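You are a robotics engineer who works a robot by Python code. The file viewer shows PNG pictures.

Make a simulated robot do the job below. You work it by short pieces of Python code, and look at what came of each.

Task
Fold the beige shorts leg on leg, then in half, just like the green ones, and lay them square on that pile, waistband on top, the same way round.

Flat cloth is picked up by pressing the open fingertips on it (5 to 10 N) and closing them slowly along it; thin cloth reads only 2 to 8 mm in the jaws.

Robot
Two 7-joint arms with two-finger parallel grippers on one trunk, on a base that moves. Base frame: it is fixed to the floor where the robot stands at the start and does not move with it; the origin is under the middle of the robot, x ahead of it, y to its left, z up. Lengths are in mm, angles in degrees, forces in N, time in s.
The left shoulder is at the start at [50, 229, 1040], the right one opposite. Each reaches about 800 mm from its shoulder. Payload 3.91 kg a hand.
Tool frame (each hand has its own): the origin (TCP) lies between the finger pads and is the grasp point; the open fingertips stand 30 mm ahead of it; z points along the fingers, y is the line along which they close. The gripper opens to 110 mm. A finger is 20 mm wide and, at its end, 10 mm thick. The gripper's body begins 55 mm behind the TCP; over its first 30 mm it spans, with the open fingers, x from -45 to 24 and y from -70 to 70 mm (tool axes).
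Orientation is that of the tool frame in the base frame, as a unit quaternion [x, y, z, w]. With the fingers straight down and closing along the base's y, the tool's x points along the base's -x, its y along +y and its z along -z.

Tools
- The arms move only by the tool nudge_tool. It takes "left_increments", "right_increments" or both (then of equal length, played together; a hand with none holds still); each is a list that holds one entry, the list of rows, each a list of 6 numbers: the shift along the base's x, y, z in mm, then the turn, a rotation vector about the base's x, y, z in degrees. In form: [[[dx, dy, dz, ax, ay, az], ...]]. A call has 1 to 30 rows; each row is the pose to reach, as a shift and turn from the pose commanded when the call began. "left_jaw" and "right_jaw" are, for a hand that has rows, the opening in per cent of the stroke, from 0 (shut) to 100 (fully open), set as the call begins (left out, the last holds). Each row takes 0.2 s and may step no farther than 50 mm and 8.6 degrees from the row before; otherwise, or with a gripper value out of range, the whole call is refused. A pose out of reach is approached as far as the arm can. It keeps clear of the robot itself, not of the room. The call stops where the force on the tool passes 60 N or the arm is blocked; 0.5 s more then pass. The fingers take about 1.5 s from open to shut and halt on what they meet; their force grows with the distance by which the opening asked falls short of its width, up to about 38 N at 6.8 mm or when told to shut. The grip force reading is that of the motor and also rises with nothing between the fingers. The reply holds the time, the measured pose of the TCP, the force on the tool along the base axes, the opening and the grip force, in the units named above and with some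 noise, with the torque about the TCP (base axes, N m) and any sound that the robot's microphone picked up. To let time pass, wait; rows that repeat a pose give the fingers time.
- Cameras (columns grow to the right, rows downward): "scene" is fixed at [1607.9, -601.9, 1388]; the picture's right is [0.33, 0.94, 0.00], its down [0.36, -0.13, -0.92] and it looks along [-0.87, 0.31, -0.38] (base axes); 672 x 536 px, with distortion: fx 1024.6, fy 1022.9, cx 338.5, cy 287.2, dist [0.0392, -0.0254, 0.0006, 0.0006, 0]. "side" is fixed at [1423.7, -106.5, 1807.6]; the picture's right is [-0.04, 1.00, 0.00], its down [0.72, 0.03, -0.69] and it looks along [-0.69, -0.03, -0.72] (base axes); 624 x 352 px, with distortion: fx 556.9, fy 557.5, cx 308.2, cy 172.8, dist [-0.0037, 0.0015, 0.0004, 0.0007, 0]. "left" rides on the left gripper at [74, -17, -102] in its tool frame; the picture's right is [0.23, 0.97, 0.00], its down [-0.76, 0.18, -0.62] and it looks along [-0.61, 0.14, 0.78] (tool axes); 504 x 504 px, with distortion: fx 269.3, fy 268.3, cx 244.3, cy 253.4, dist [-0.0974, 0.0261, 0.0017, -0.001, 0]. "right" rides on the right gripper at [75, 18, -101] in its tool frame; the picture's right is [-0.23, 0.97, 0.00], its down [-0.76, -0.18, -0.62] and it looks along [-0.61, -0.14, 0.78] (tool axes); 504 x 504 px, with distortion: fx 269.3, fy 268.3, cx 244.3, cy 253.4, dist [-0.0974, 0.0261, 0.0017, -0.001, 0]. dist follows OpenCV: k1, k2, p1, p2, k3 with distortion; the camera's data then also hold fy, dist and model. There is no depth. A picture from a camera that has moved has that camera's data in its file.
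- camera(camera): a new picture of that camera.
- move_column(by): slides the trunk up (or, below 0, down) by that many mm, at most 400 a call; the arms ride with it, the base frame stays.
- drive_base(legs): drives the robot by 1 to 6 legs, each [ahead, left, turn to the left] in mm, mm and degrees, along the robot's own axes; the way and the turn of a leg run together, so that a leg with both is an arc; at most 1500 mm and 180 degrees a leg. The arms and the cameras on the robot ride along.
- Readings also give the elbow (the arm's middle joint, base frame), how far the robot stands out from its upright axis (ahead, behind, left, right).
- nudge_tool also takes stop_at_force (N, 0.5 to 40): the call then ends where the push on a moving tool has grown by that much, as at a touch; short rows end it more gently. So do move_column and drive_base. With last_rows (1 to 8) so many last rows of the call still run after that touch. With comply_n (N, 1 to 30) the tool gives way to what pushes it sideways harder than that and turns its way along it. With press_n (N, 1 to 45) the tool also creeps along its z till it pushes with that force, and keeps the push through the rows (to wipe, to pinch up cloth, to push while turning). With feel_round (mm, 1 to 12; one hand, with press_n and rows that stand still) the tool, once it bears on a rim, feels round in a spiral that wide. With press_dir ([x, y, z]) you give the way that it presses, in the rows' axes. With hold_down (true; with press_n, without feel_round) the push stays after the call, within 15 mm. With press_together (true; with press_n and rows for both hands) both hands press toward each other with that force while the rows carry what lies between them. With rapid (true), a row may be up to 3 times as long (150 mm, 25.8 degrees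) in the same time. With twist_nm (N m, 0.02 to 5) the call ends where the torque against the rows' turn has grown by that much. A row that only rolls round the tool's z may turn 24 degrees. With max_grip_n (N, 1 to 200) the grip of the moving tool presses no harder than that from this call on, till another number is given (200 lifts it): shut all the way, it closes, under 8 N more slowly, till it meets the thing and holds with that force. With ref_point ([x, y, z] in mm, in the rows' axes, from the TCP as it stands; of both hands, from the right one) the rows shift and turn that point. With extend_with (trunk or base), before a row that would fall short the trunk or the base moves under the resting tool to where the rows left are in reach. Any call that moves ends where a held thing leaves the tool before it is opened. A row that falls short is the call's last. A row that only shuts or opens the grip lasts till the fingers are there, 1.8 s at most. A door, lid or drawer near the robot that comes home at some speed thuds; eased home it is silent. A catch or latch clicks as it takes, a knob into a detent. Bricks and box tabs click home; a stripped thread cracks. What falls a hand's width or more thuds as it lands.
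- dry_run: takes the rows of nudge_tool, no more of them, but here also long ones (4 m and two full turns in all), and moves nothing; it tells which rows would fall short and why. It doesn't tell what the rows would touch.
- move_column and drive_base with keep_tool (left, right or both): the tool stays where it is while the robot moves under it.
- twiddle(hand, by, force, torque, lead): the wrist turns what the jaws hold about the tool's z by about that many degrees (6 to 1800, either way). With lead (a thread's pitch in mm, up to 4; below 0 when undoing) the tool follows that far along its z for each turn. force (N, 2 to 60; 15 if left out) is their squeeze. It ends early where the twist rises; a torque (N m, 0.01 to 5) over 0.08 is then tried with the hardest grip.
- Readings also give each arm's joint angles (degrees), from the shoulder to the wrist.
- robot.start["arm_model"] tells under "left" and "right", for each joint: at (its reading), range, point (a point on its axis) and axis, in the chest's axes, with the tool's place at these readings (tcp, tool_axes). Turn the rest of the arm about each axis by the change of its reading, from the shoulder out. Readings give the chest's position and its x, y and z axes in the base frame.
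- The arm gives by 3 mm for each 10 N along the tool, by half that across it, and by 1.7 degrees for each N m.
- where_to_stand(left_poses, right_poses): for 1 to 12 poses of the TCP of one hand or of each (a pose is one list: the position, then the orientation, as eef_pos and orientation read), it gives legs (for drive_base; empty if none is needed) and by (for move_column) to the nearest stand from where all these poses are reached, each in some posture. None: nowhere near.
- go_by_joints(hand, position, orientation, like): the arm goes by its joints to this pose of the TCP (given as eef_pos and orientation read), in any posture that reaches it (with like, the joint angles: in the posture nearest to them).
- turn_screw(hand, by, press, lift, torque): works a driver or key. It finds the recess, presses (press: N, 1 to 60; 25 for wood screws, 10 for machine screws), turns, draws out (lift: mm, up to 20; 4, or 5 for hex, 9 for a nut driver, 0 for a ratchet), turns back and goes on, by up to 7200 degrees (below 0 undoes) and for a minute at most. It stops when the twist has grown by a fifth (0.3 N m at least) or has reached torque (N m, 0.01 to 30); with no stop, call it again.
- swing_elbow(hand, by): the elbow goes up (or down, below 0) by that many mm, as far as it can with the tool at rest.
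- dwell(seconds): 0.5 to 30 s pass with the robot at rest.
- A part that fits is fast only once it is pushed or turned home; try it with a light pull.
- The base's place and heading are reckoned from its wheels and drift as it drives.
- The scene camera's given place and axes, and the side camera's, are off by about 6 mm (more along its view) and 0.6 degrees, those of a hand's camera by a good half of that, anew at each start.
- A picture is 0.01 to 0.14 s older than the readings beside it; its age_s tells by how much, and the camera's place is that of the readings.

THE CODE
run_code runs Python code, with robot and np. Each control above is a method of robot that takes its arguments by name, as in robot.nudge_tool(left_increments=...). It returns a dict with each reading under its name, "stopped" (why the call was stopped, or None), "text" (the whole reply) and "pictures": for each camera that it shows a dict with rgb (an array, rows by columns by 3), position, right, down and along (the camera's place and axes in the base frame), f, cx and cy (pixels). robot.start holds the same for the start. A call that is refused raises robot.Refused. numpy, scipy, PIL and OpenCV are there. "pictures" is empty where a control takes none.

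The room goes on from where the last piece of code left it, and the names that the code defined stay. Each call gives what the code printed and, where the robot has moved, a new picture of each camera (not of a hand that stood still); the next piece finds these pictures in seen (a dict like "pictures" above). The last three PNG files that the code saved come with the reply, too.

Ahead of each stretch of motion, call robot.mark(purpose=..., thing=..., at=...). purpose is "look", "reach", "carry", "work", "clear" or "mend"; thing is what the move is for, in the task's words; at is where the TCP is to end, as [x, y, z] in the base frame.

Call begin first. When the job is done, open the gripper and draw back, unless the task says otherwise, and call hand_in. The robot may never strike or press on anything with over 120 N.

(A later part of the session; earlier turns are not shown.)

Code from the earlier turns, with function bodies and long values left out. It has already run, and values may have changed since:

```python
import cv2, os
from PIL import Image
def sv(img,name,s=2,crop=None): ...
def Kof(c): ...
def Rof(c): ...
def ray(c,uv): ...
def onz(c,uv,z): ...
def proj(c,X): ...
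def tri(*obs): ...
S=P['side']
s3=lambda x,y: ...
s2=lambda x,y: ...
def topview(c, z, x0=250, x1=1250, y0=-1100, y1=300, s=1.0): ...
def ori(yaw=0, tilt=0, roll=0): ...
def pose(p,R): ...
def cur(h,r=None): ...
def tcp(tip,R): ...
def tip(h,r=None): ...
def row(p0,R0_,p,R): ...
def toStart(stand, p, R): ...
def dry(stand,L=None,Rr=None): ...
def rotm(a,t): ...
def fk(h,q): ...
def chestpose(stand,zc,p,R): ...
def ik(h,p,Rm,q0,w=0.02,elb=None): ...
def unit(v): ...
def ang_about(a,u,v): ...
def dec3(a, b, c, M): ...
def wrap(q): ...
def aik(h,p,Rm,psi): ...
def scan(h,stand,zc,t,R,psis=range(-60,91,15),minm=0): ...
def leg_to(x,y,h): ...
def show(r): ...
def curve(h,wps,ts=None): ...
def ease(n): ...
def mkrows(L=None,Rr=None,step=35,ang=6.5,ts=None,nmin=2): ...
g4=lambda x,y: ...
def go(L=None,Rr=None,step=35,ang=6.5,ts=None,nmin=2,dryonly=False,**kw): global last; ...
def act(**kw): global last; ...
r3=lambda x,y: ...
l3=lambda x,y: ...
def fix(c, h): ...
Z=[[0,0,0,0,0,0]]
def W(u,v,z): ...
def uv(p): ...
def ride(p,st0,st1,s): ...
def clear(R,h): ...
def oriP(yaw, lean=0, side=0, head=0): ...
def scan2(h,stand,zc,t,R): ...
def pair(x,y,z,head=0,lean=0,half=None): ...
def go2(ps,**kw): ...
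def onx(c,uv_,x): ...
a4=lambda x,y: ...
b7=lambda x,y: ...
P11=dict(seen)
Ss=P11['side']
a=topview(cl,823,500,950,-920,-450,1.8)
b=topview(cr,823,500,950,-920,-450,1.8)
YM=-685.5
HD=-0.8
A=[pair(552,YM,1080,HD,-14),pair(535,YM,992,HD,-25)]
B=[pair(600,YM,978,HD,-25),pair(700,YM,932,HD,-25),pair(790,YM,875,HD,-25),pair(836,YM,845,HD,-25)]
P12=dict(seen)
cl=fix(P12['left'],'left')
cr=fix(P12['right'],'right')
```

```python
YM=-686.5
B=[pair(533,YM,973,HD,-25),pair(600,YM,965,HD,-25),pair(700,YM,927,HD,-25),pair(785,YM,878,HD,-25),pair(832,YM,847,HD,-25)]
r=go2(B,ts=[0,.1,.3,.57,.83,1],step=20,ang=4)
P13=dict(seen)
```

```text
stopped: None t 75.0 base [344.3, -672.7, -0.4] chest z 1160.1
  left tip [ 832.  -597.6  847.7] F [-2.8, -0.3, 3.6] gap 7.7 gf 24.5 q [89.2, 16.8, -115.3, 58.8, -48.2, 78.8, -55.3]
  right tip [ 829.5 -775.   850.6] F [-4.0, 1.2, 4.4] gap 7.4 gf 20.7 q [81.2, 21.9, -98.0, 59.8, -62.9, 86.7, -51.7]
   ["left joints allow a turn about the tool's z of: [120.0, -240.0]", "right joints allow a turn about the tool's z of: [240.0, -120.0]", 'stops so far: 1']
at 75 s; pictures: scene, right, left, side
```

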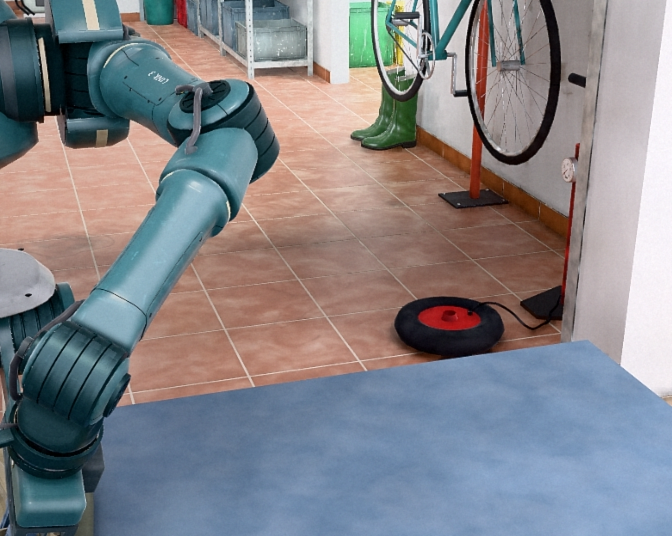

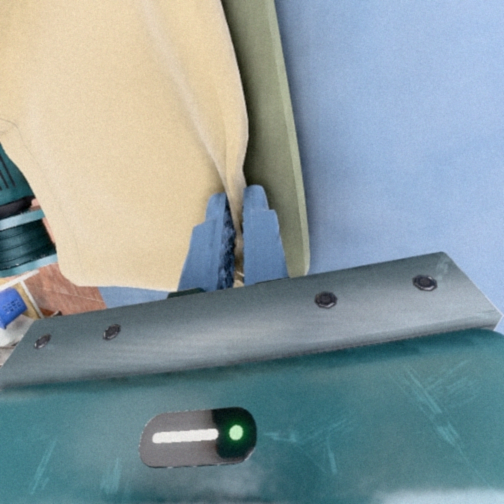

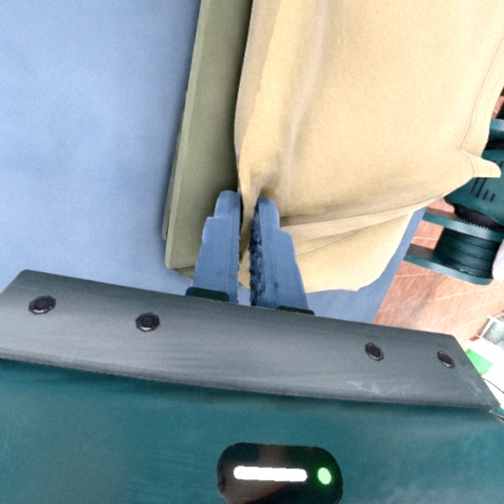

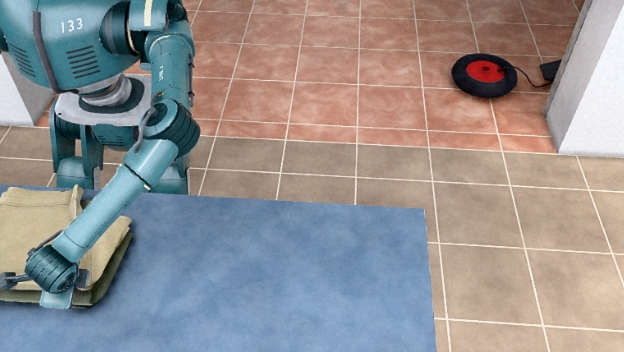

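```python
cl=fix(P13['left'],'left');cr=fix(P13['right'],'right')
a=cv2.resize(P13['side']['rgb'][170:330,0:160],None,fx=5,fy=5,interpolation=cv2.INTER_CUBIC);b=cv2.resize(S['rgb'][170:330,0:160],None,fx=5,fy=5,interpolation=cv2.INTER_CUBIC)
Image.fromarray(np.hstack([a,b])).save('b.png')
a=topview(cl,828,500,950,-920,-450,1.8);b=topview(cr,828,500,950,-920,-450,1.8)
Image.fromarray(np.hstack([a,b])).save('t1.png')
print('pile fold corner',tri((fix(P11['left'],'left'),(56,163)),(cl,(166,268))),tri((fix(P11['right'],'right'),(421,169)),(cr,(308,272))))
```

```text
pile fold corner (array([ 639.8, -641.8, 1187.9]), [25.8, 25.8]) (array([ 643.9, -735.2, 1185.5]), [25.9, 25.9])
at 75 s; pictures: b.png, t1.png
```

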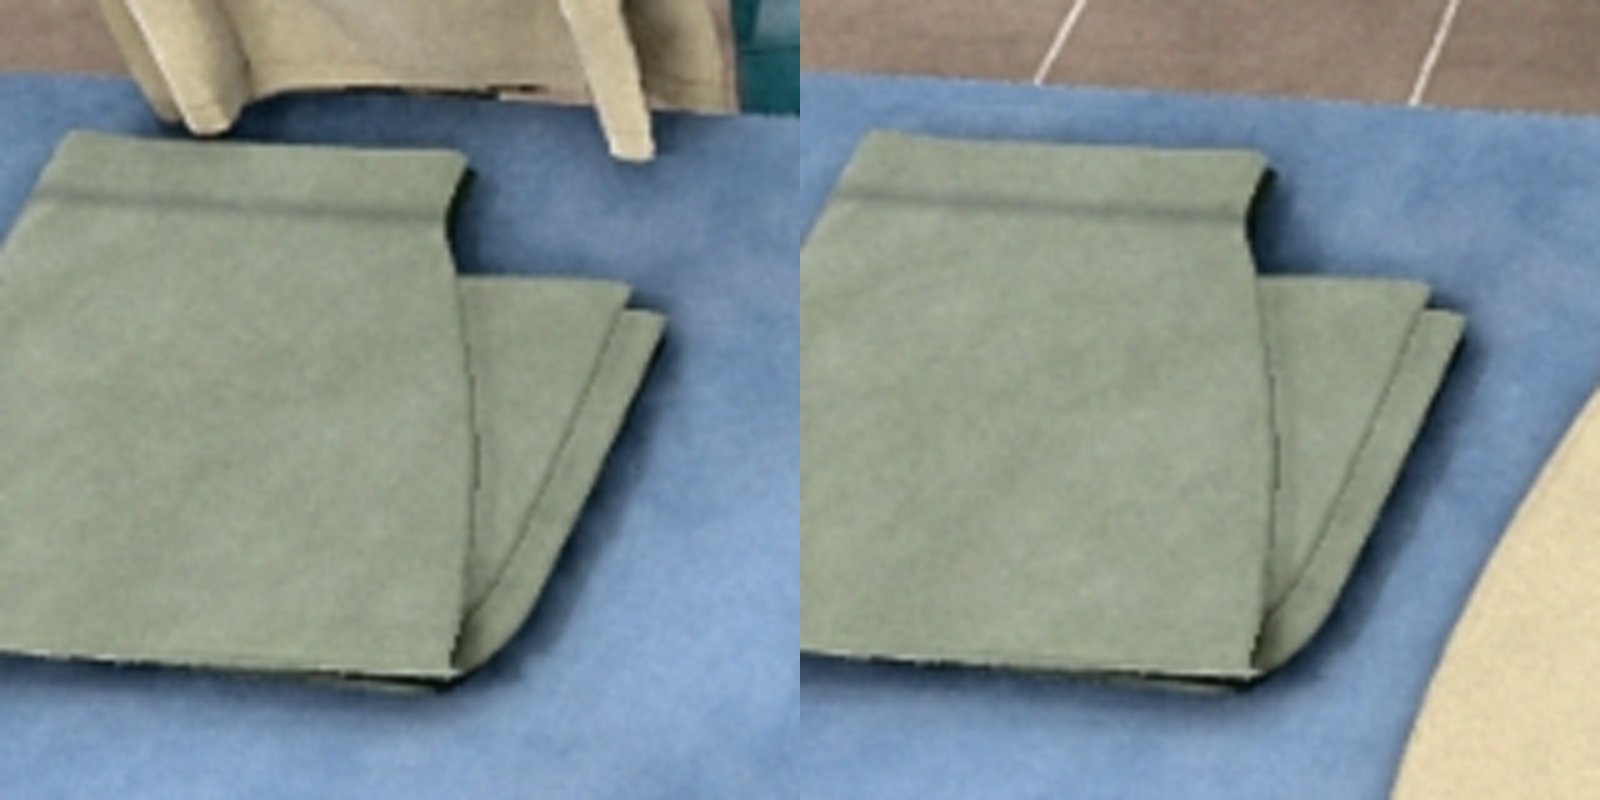

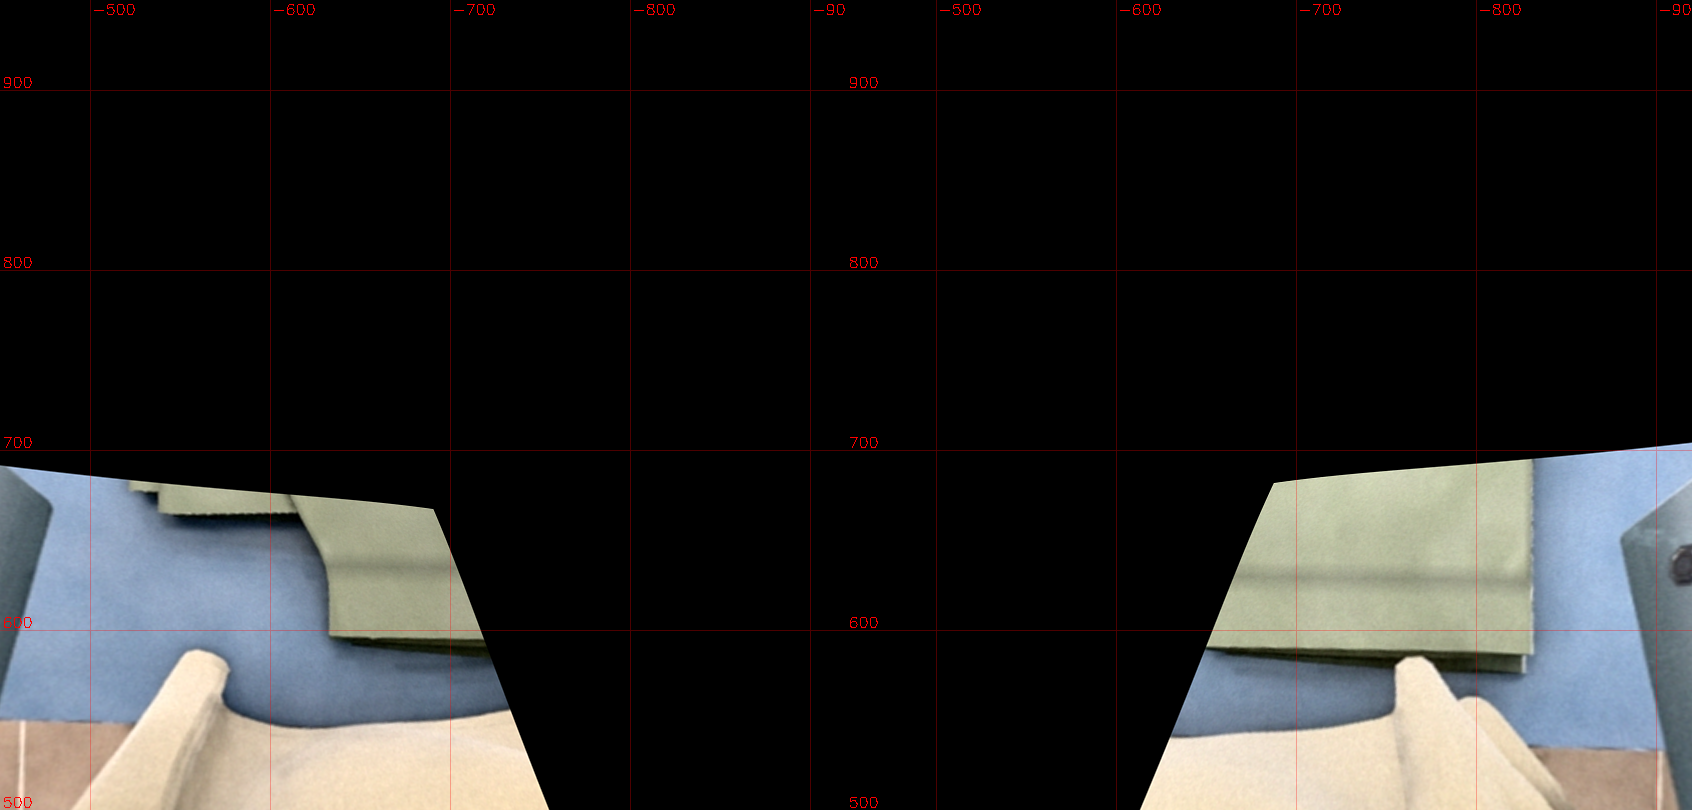

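```python
P13=dict(seen)
cl=fix(P13['left'],'left');cr=fix(P13['right'],'right')
a=cv2.resize(P13['side']['rgb'][170:330,0:160],None,fx=5,fy=5,interpolation=cv2.INTER_CUBIC);b=cv2.resize(S['rgb'][170:330,0:160],None,fx=5,fy=5,interpolation=cv2.INTER_CUBIC)
Image.fromarray(np.hstack([a,b])).save('b.png')
a=topview(cl,830,500,950,-920,-450,1.8);b=topview(cr,830,500,950,-920,-450,1.8)
Image.fromarray(np.hstack([a,b])).save('t1.png')
sv(cl['rgb'],'l.png',3,(130,0,504,320))
print('pile fold corner',tri((fix(P11['left'],'left'),(56,163)),(cl,(166,268))),tri((fix(P11['right'],'right'),(421,169)),(cr,(308,272))))
```

```text
pile fold corner (array([ 864.7, -552.5,  825.2]), [0.7, 0.7]) (array([ 853.6, -832.9,  824.1]), [1.2, 1.2])
at 75 s; pictures: b.png, t1.png, l.png
```

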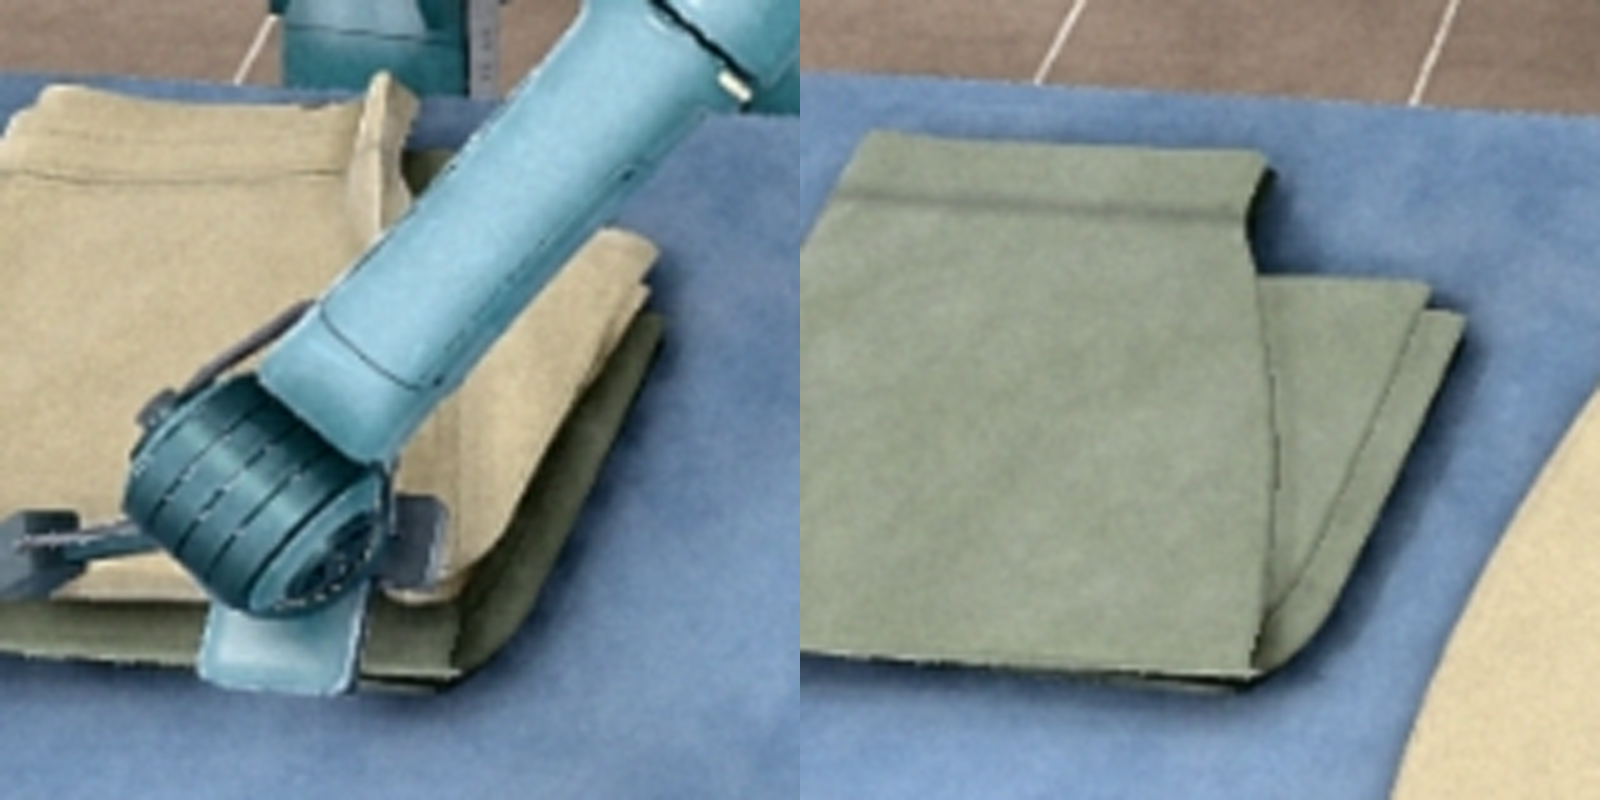

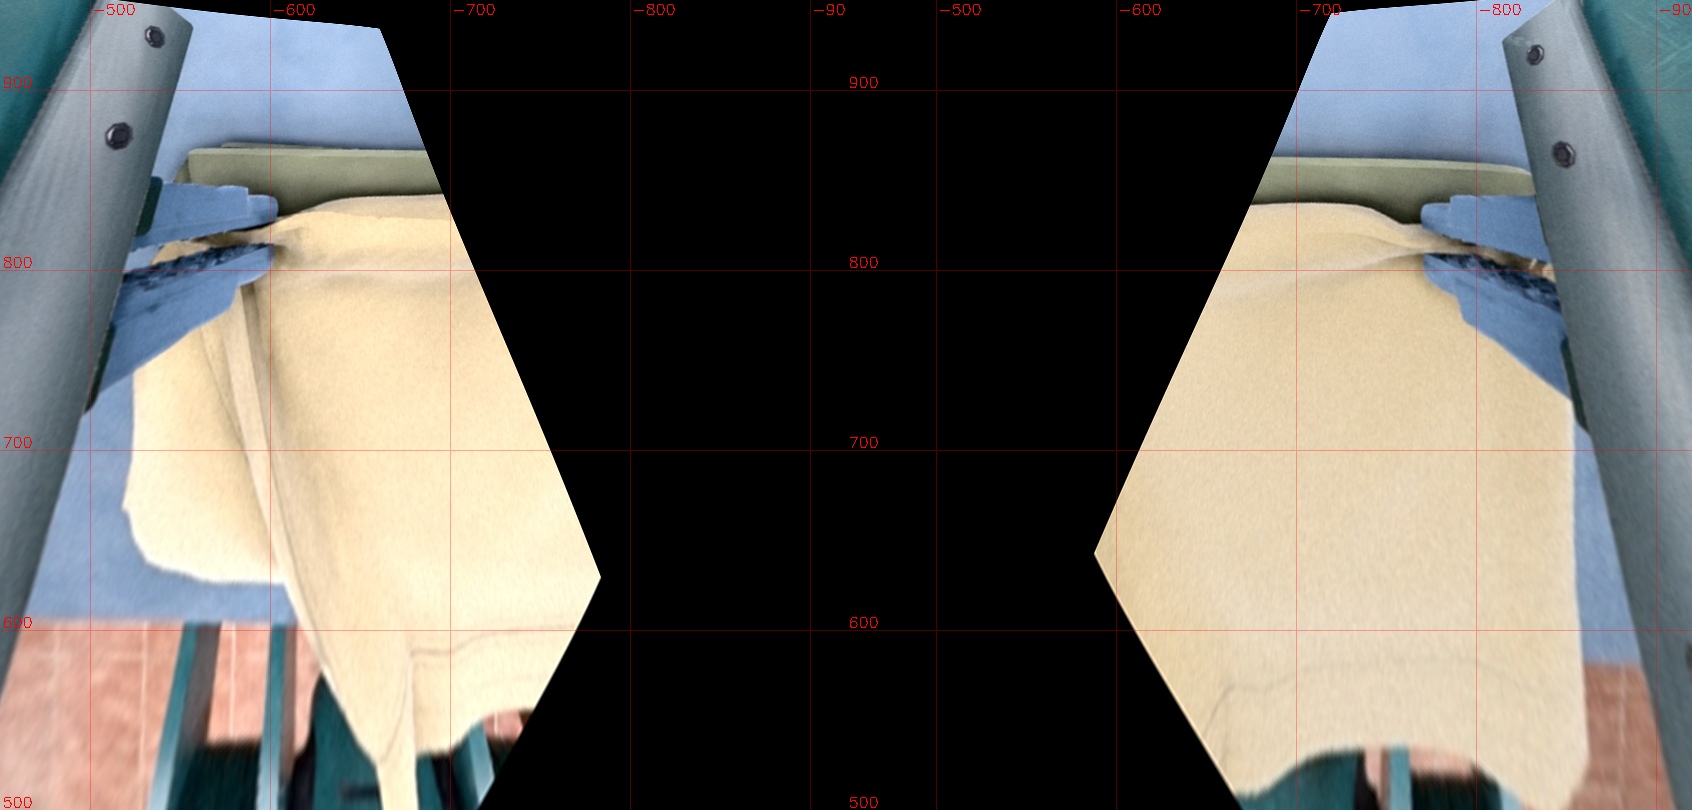

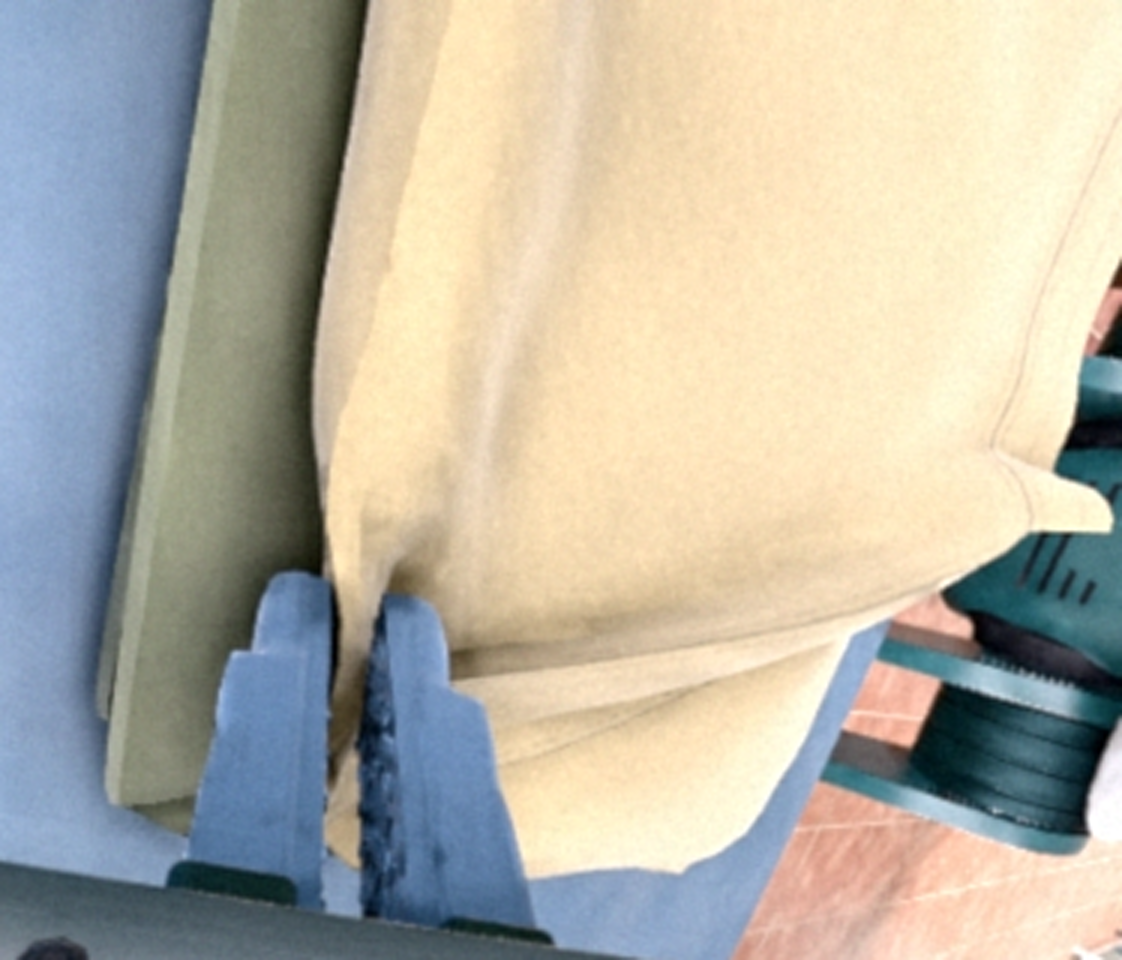

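```python
r=go2([pair(841,-683,852,HD,-25)],step=5,nmin=3)
robot.mark(purpose='clear',thing='folded beige shorts, let go',at=[770,-590,1020])
r=go2([pair(846,-683,858,HD,-25),pair(872,-683,880,HD,-22),pair(865,-683,935,HD,-12),pair(770,-683,995,HD,0,half=92)],ts=[0,.22,.45,.68,1],step=22,ang=4,left_jaw=24,right_jaw=24)
```

```text
stopped: None t 76.1 base [344.4, -672.7, -0.4] chest z 1160.0
  left tip [ 842.8 -594.   849.9] F [-2.2, -1.6, 0.9] gap 7.4 gf 22.8 q [88.8, 15.8, -114.9, 55.3, -48.0, 80.5, -57.0]
  right tip [ 840.1 -772.2  852.3] F [-1.9, 0.4, 1.4] gap 7.0 gf 19.2 q [81.5, 20.2, -97.7, 56.9, -63.2, 87.2, -53.0]
   ["left joints allow a turn about the tool's z of: [120.0, -240.0]", "right joints allow a turn about the tool's z of: [240.0, -120.0]", 'stops so far: 1']
stopped: None t 80.6 base [344.3, -672.7, -0.4] chest z 1159.6
  left tip [ 771.9 -591.   993.7] F [-0.2, 0.1, -0.2] gap 26.6 gf 0.1 q [117.5, 36.9, -115.6, 108.1, -63.4, 61.6, -29.3]
  right tip [ 769.5 -776.   993.5] F [0.4, 0.0, -0.1] gap 26.2 gf 0.0 q [101.1, 43.1, -95.1, 109.4, -75.6, 75.0, -24.6]
   ["left joints allow a turn about the tool's z of: [150.0, -220.0]", "right joints allow a turn about the tool's z of: [220.0, -150.0]", 'stops so far: 1']
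at 81 s; pictures: scene, right, left, side
```

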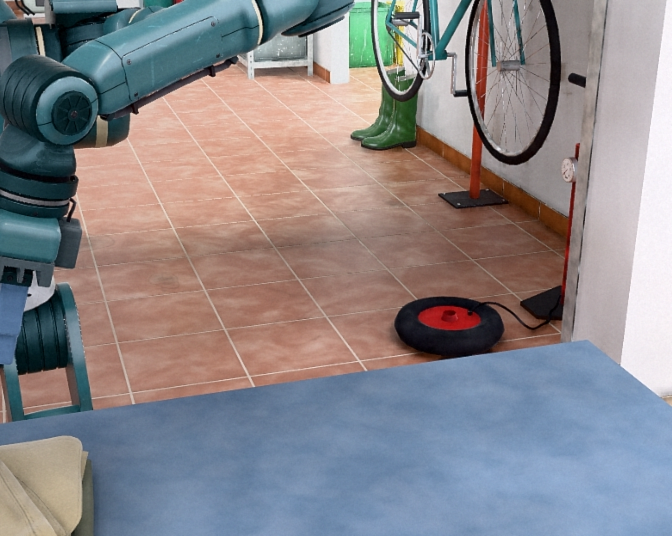

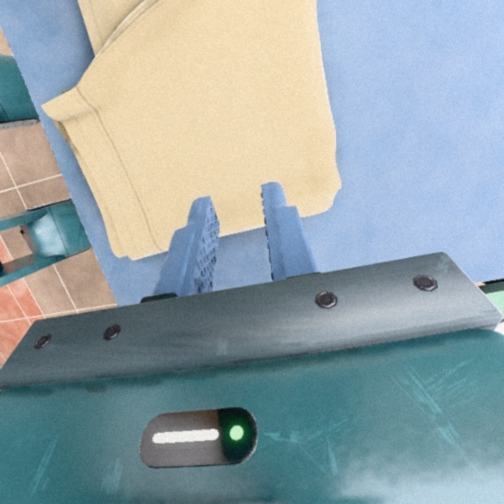

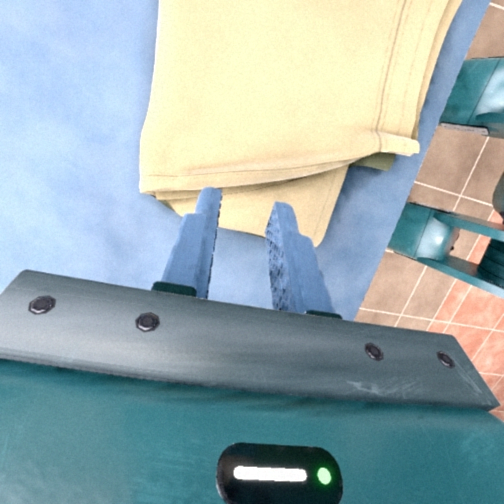

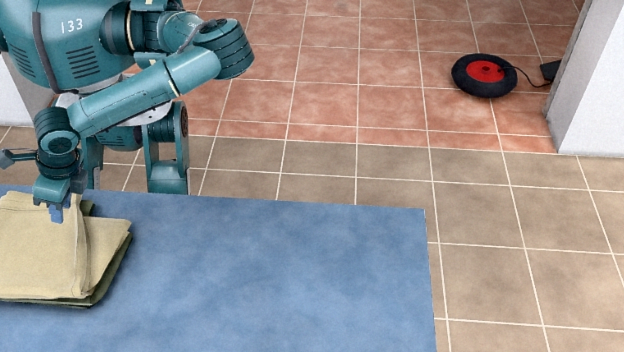

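```python
P14=dict(seen)
cl=fix(P14['left'],'left');cr=fix(P14['right'],'right')
GO=np.array([(588,-832),(594,-635),(636,-633),(662,-619),(662,-541),(830,-553),(862,-553),(856,-832)],float)
def tv(c,z):
    im=topview(c,z,500,950,-920,-450,1.8).copy()
    pts=np.c_[(-450-GO[:,1])*1.8,(950-GO[:,0])*1.8].astype(np.int32);cv2.polylines(im,[pts],True,(0,160,0),1);return im
Image.fromarray(np.hstack([tv(cl,840),tv(cr,840)])).save('t1.png')
sv(P14['side']['rgb'],'b.png',7,(0,170,160,330))
a=cv2.resize(cl['rgb'][80:220,310:450],None,fx=6,fy=6,interpolation=cv2.INTER_CUBIC);b=cv2.resize(cr['rgb'][30:170,20:160],None,fx=6,fy=6,interpolation=cv2.INTER_CUBIC)
Image.fromarray(np.hstack([a,b])).save('l.png')
print('tip',tri((cl,(419,148)),(cr,(42,106))))
print('tip seam',tri((cl,(381,147)),(cr,(77,88))))
```

```text
tip (array([ 596.5, -661.3,  871.5]), [3.0, 3.0])
tip seam (array([ 631.3, -653.6,  860.3]), [2.6, 2.6])
at 81 s; pictures: t1.png, b.png, l.png
```

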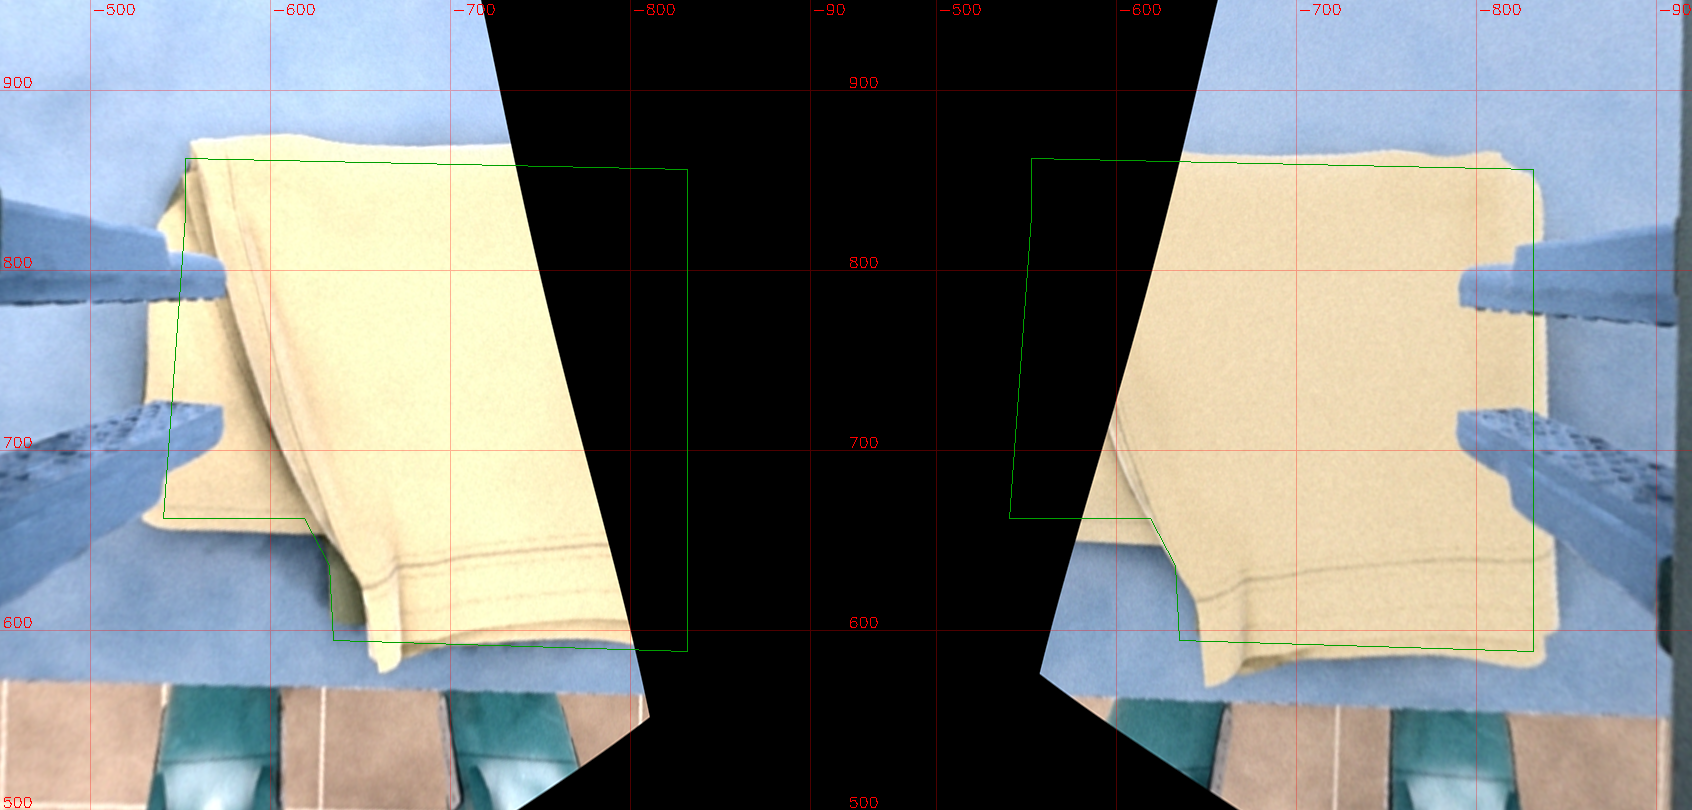

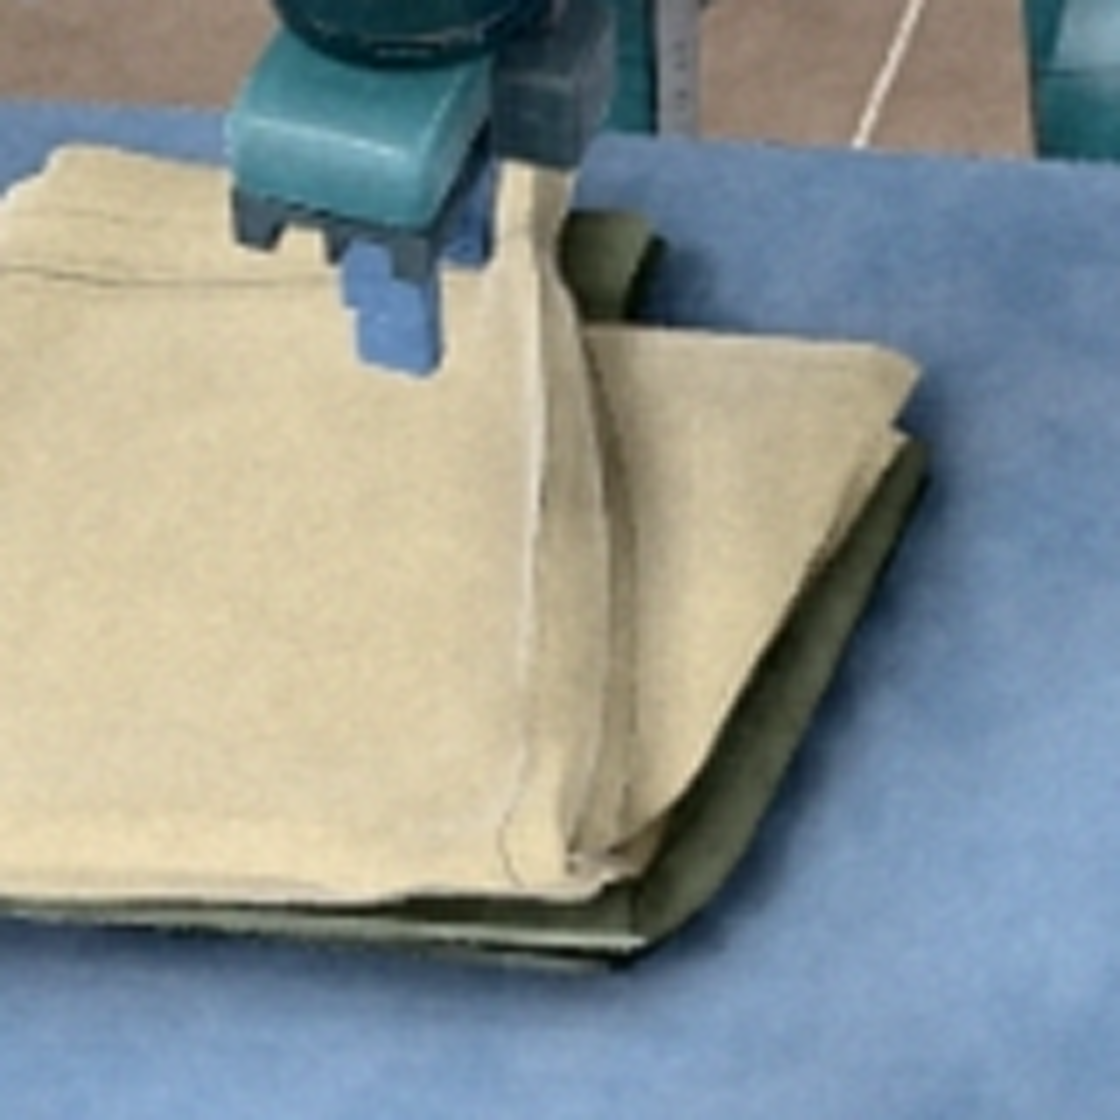

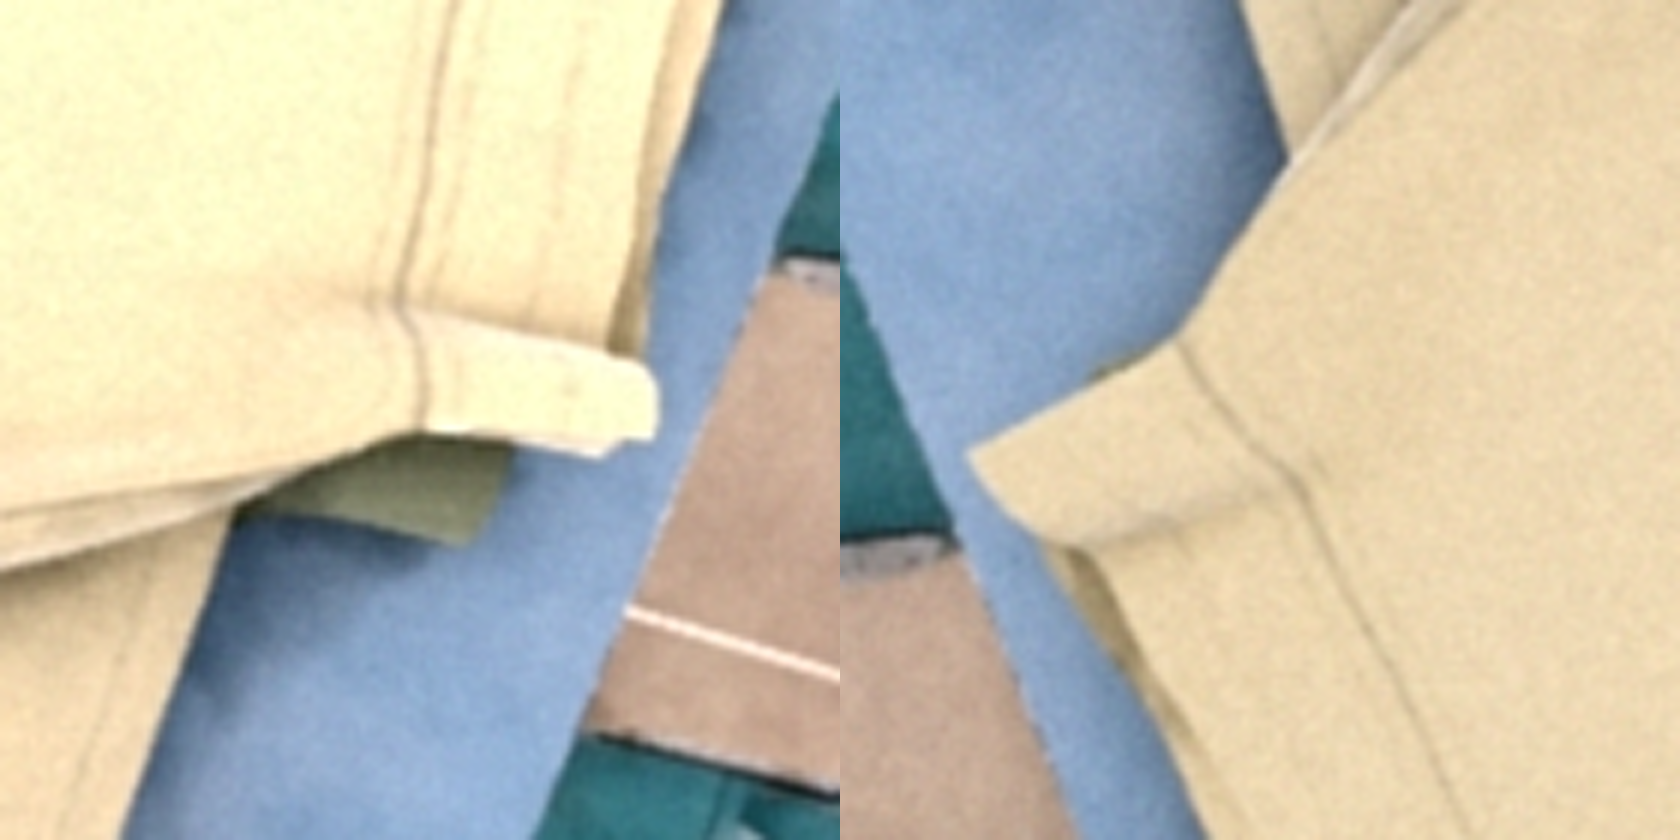

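```python
print('band',tri((cl,(376,129)),(cr,(87,104))))
RS=oriP(90,0,0,HD)
RRe=oriP(-90,0,22,HD)
robot.mark(purpose='mend',thing='beige shorts, upturned waistband tip',at=[613,-660,868])
Lw=[([660,-680,935],oriP(90,0,-6,HD)),([613,-698,870],RS),([613,-694,846],RS)]
Rw=[([760,-835,1015],oriP(-90,0,19,HD)),([750,-860,1025],RRe),([748,-865,1027],RRe)]
r=go(L=Lw,Rr=Rw,ts=[0,.45,.8,1],step=28,left_jaw=12)
```

```text
band (array([ 638.7, -669.5,  859.5]), [6.0, 6.0])
stopped: None t 83.8 base [344.3, -672.7, -0.4] chest z 1160.7
  left tip [ 613.4 -693.7  845.8] F [-0.1, -0.3, 0.0] gap 13.4 gf 0.0 q [113.7, -4.5, -127.0, 118.6, -83.9, 45.5, 22.4]
  right tip [ 748.7 -865.3 1027.4] F [0.2, -0.2, -0.6] gap 26.2 gf 0.1 q [101.4, 62.0, -90.2, 113.4, -67.6, 79.8, -38.3]
   ["left joints allow a turn about the tool's z of: [190.0, -160.0]", "right joints allow a turn about the tool's z of: [230.0, -130.0]", 'stops so far: 1']
at 84 s; pictures: scene, right, left, side
```

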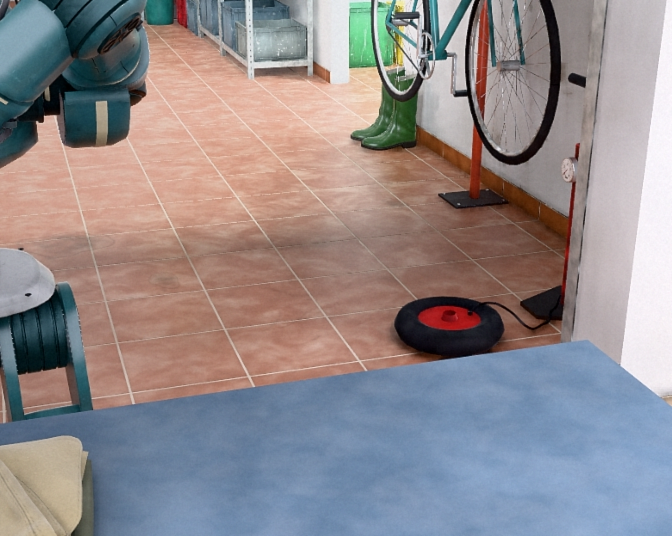

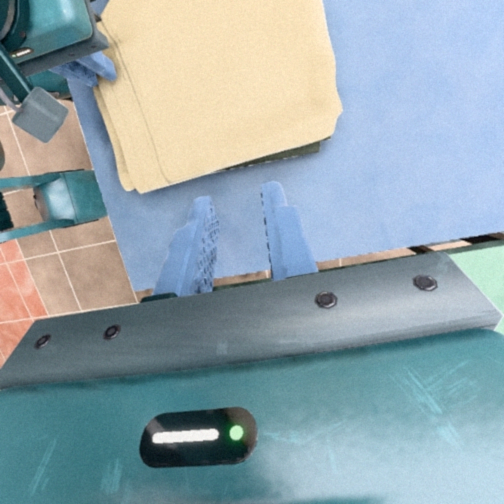

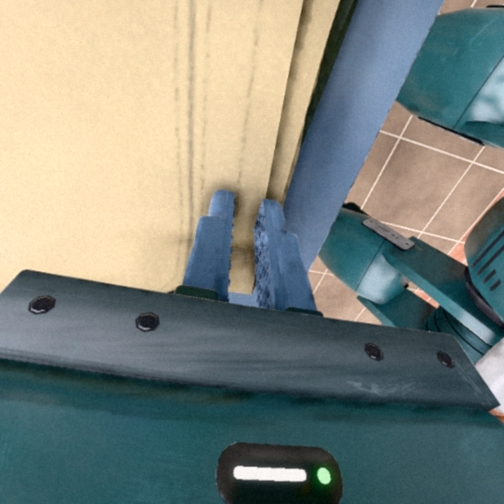

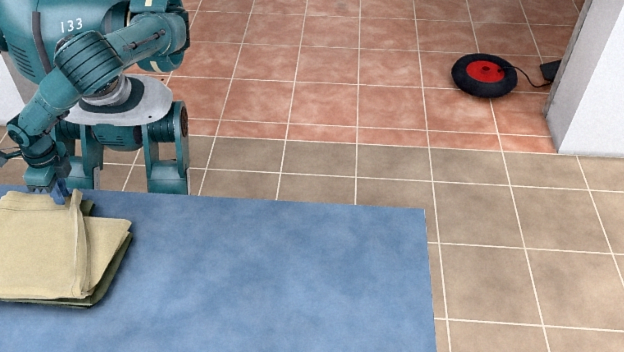

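```python
P15=dict(seen)
r=go(L=[([616,-670,846],RS),([617,-654,840],RS)],step=9,nmin=5)
r=act(left_increments=[Z*10],press_n=8,press_dir=[0,0,-1])
```

```text
stopped: None t 85.3 base [344.3, -672.7, -0.4] chest z 1160.7
  left tip [ 617.3 -654.6  840.3] F [0.0, -1.4, 1.2] gap 13.4 gf 0.2 q [114.6, 0.5, -131.2, 123.6, -88.6, 43.5, 23.0]
  right tip [ 748.8 -865.3 1027.2] F [0.3, -0.2, -0.5] gap 26.2 gf 0.1 q [101.3, 62.0, -90.2, 113.4, -67.6, 79.8, -38.3]
   ["left joints allow a turn about the tool's z of: [190.0, -150.0]", 'stops so far: 1']
stopped: None t 87.6 base [344.3, -672.7, -0.4] chest z 1160.7
  left tip [ 617.  -655.1  837.6] F [-0.7, 0.1, 7.7] gap 13.4 gf 0.1 q [114.2, 0.2, -131.4, 123.5, -89.4, 43.4, 23.6]
  right tip [ 748.5 -865.3 1027.3] F [0.5, 0.1, -0.7] gap 26.2 gf 0.0 q [101.3, 62.0, -90.2, 113.4, -67.6, 79.8, -38.3]
   ["left joints allow a turn about the tool's z of: [190.0, -150.0]", 'stops so far: 1']
at 88 s; pictures: scene, left, side
```

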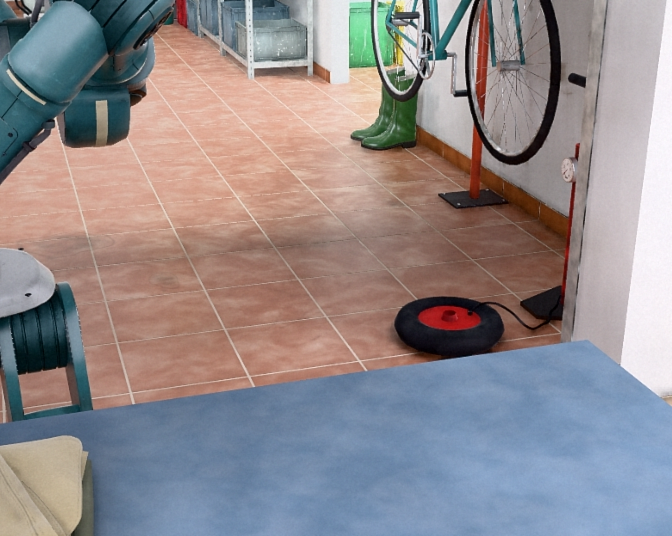

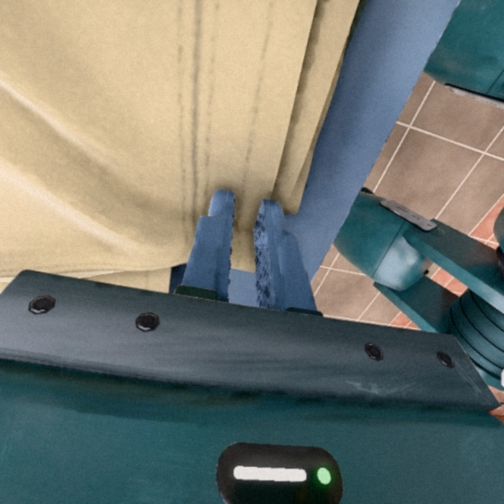

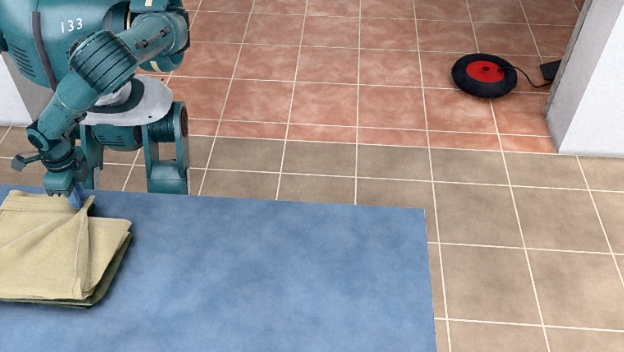

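```python
P16=dict(seen);P16['right']=robot.camera(camera='right')['pictures']['right']
a=cv2.resize(P16['side']['rgb'][170:320,0:150],None,fx=6,fy=6,interpolation=cv2.INTER_CUBIC);b=cv2.resize(P15['side']['rgb'][170:320,0:150],None,fx=6,fy=6,interpolation=cv2.INTER_CUBIC)
Image.fromarray(np.hstack([a,b])).save('b.png')
a=cv2.resize(P16['right']['rgb'][0:220,50:360],None,fx=3,fy=3,interpolation=cv2.INTER_CUBIC);b=cv2.resize(P15['right']['rgb'][0:220,50:360],None,fx=3,fy=3,interpolation=cv2.INTER_CUBIC)
Image.fromarray(np.hstack([a,b])).save('r.png')
```

```text
at 88 s; pictures: b.png, r.png
```

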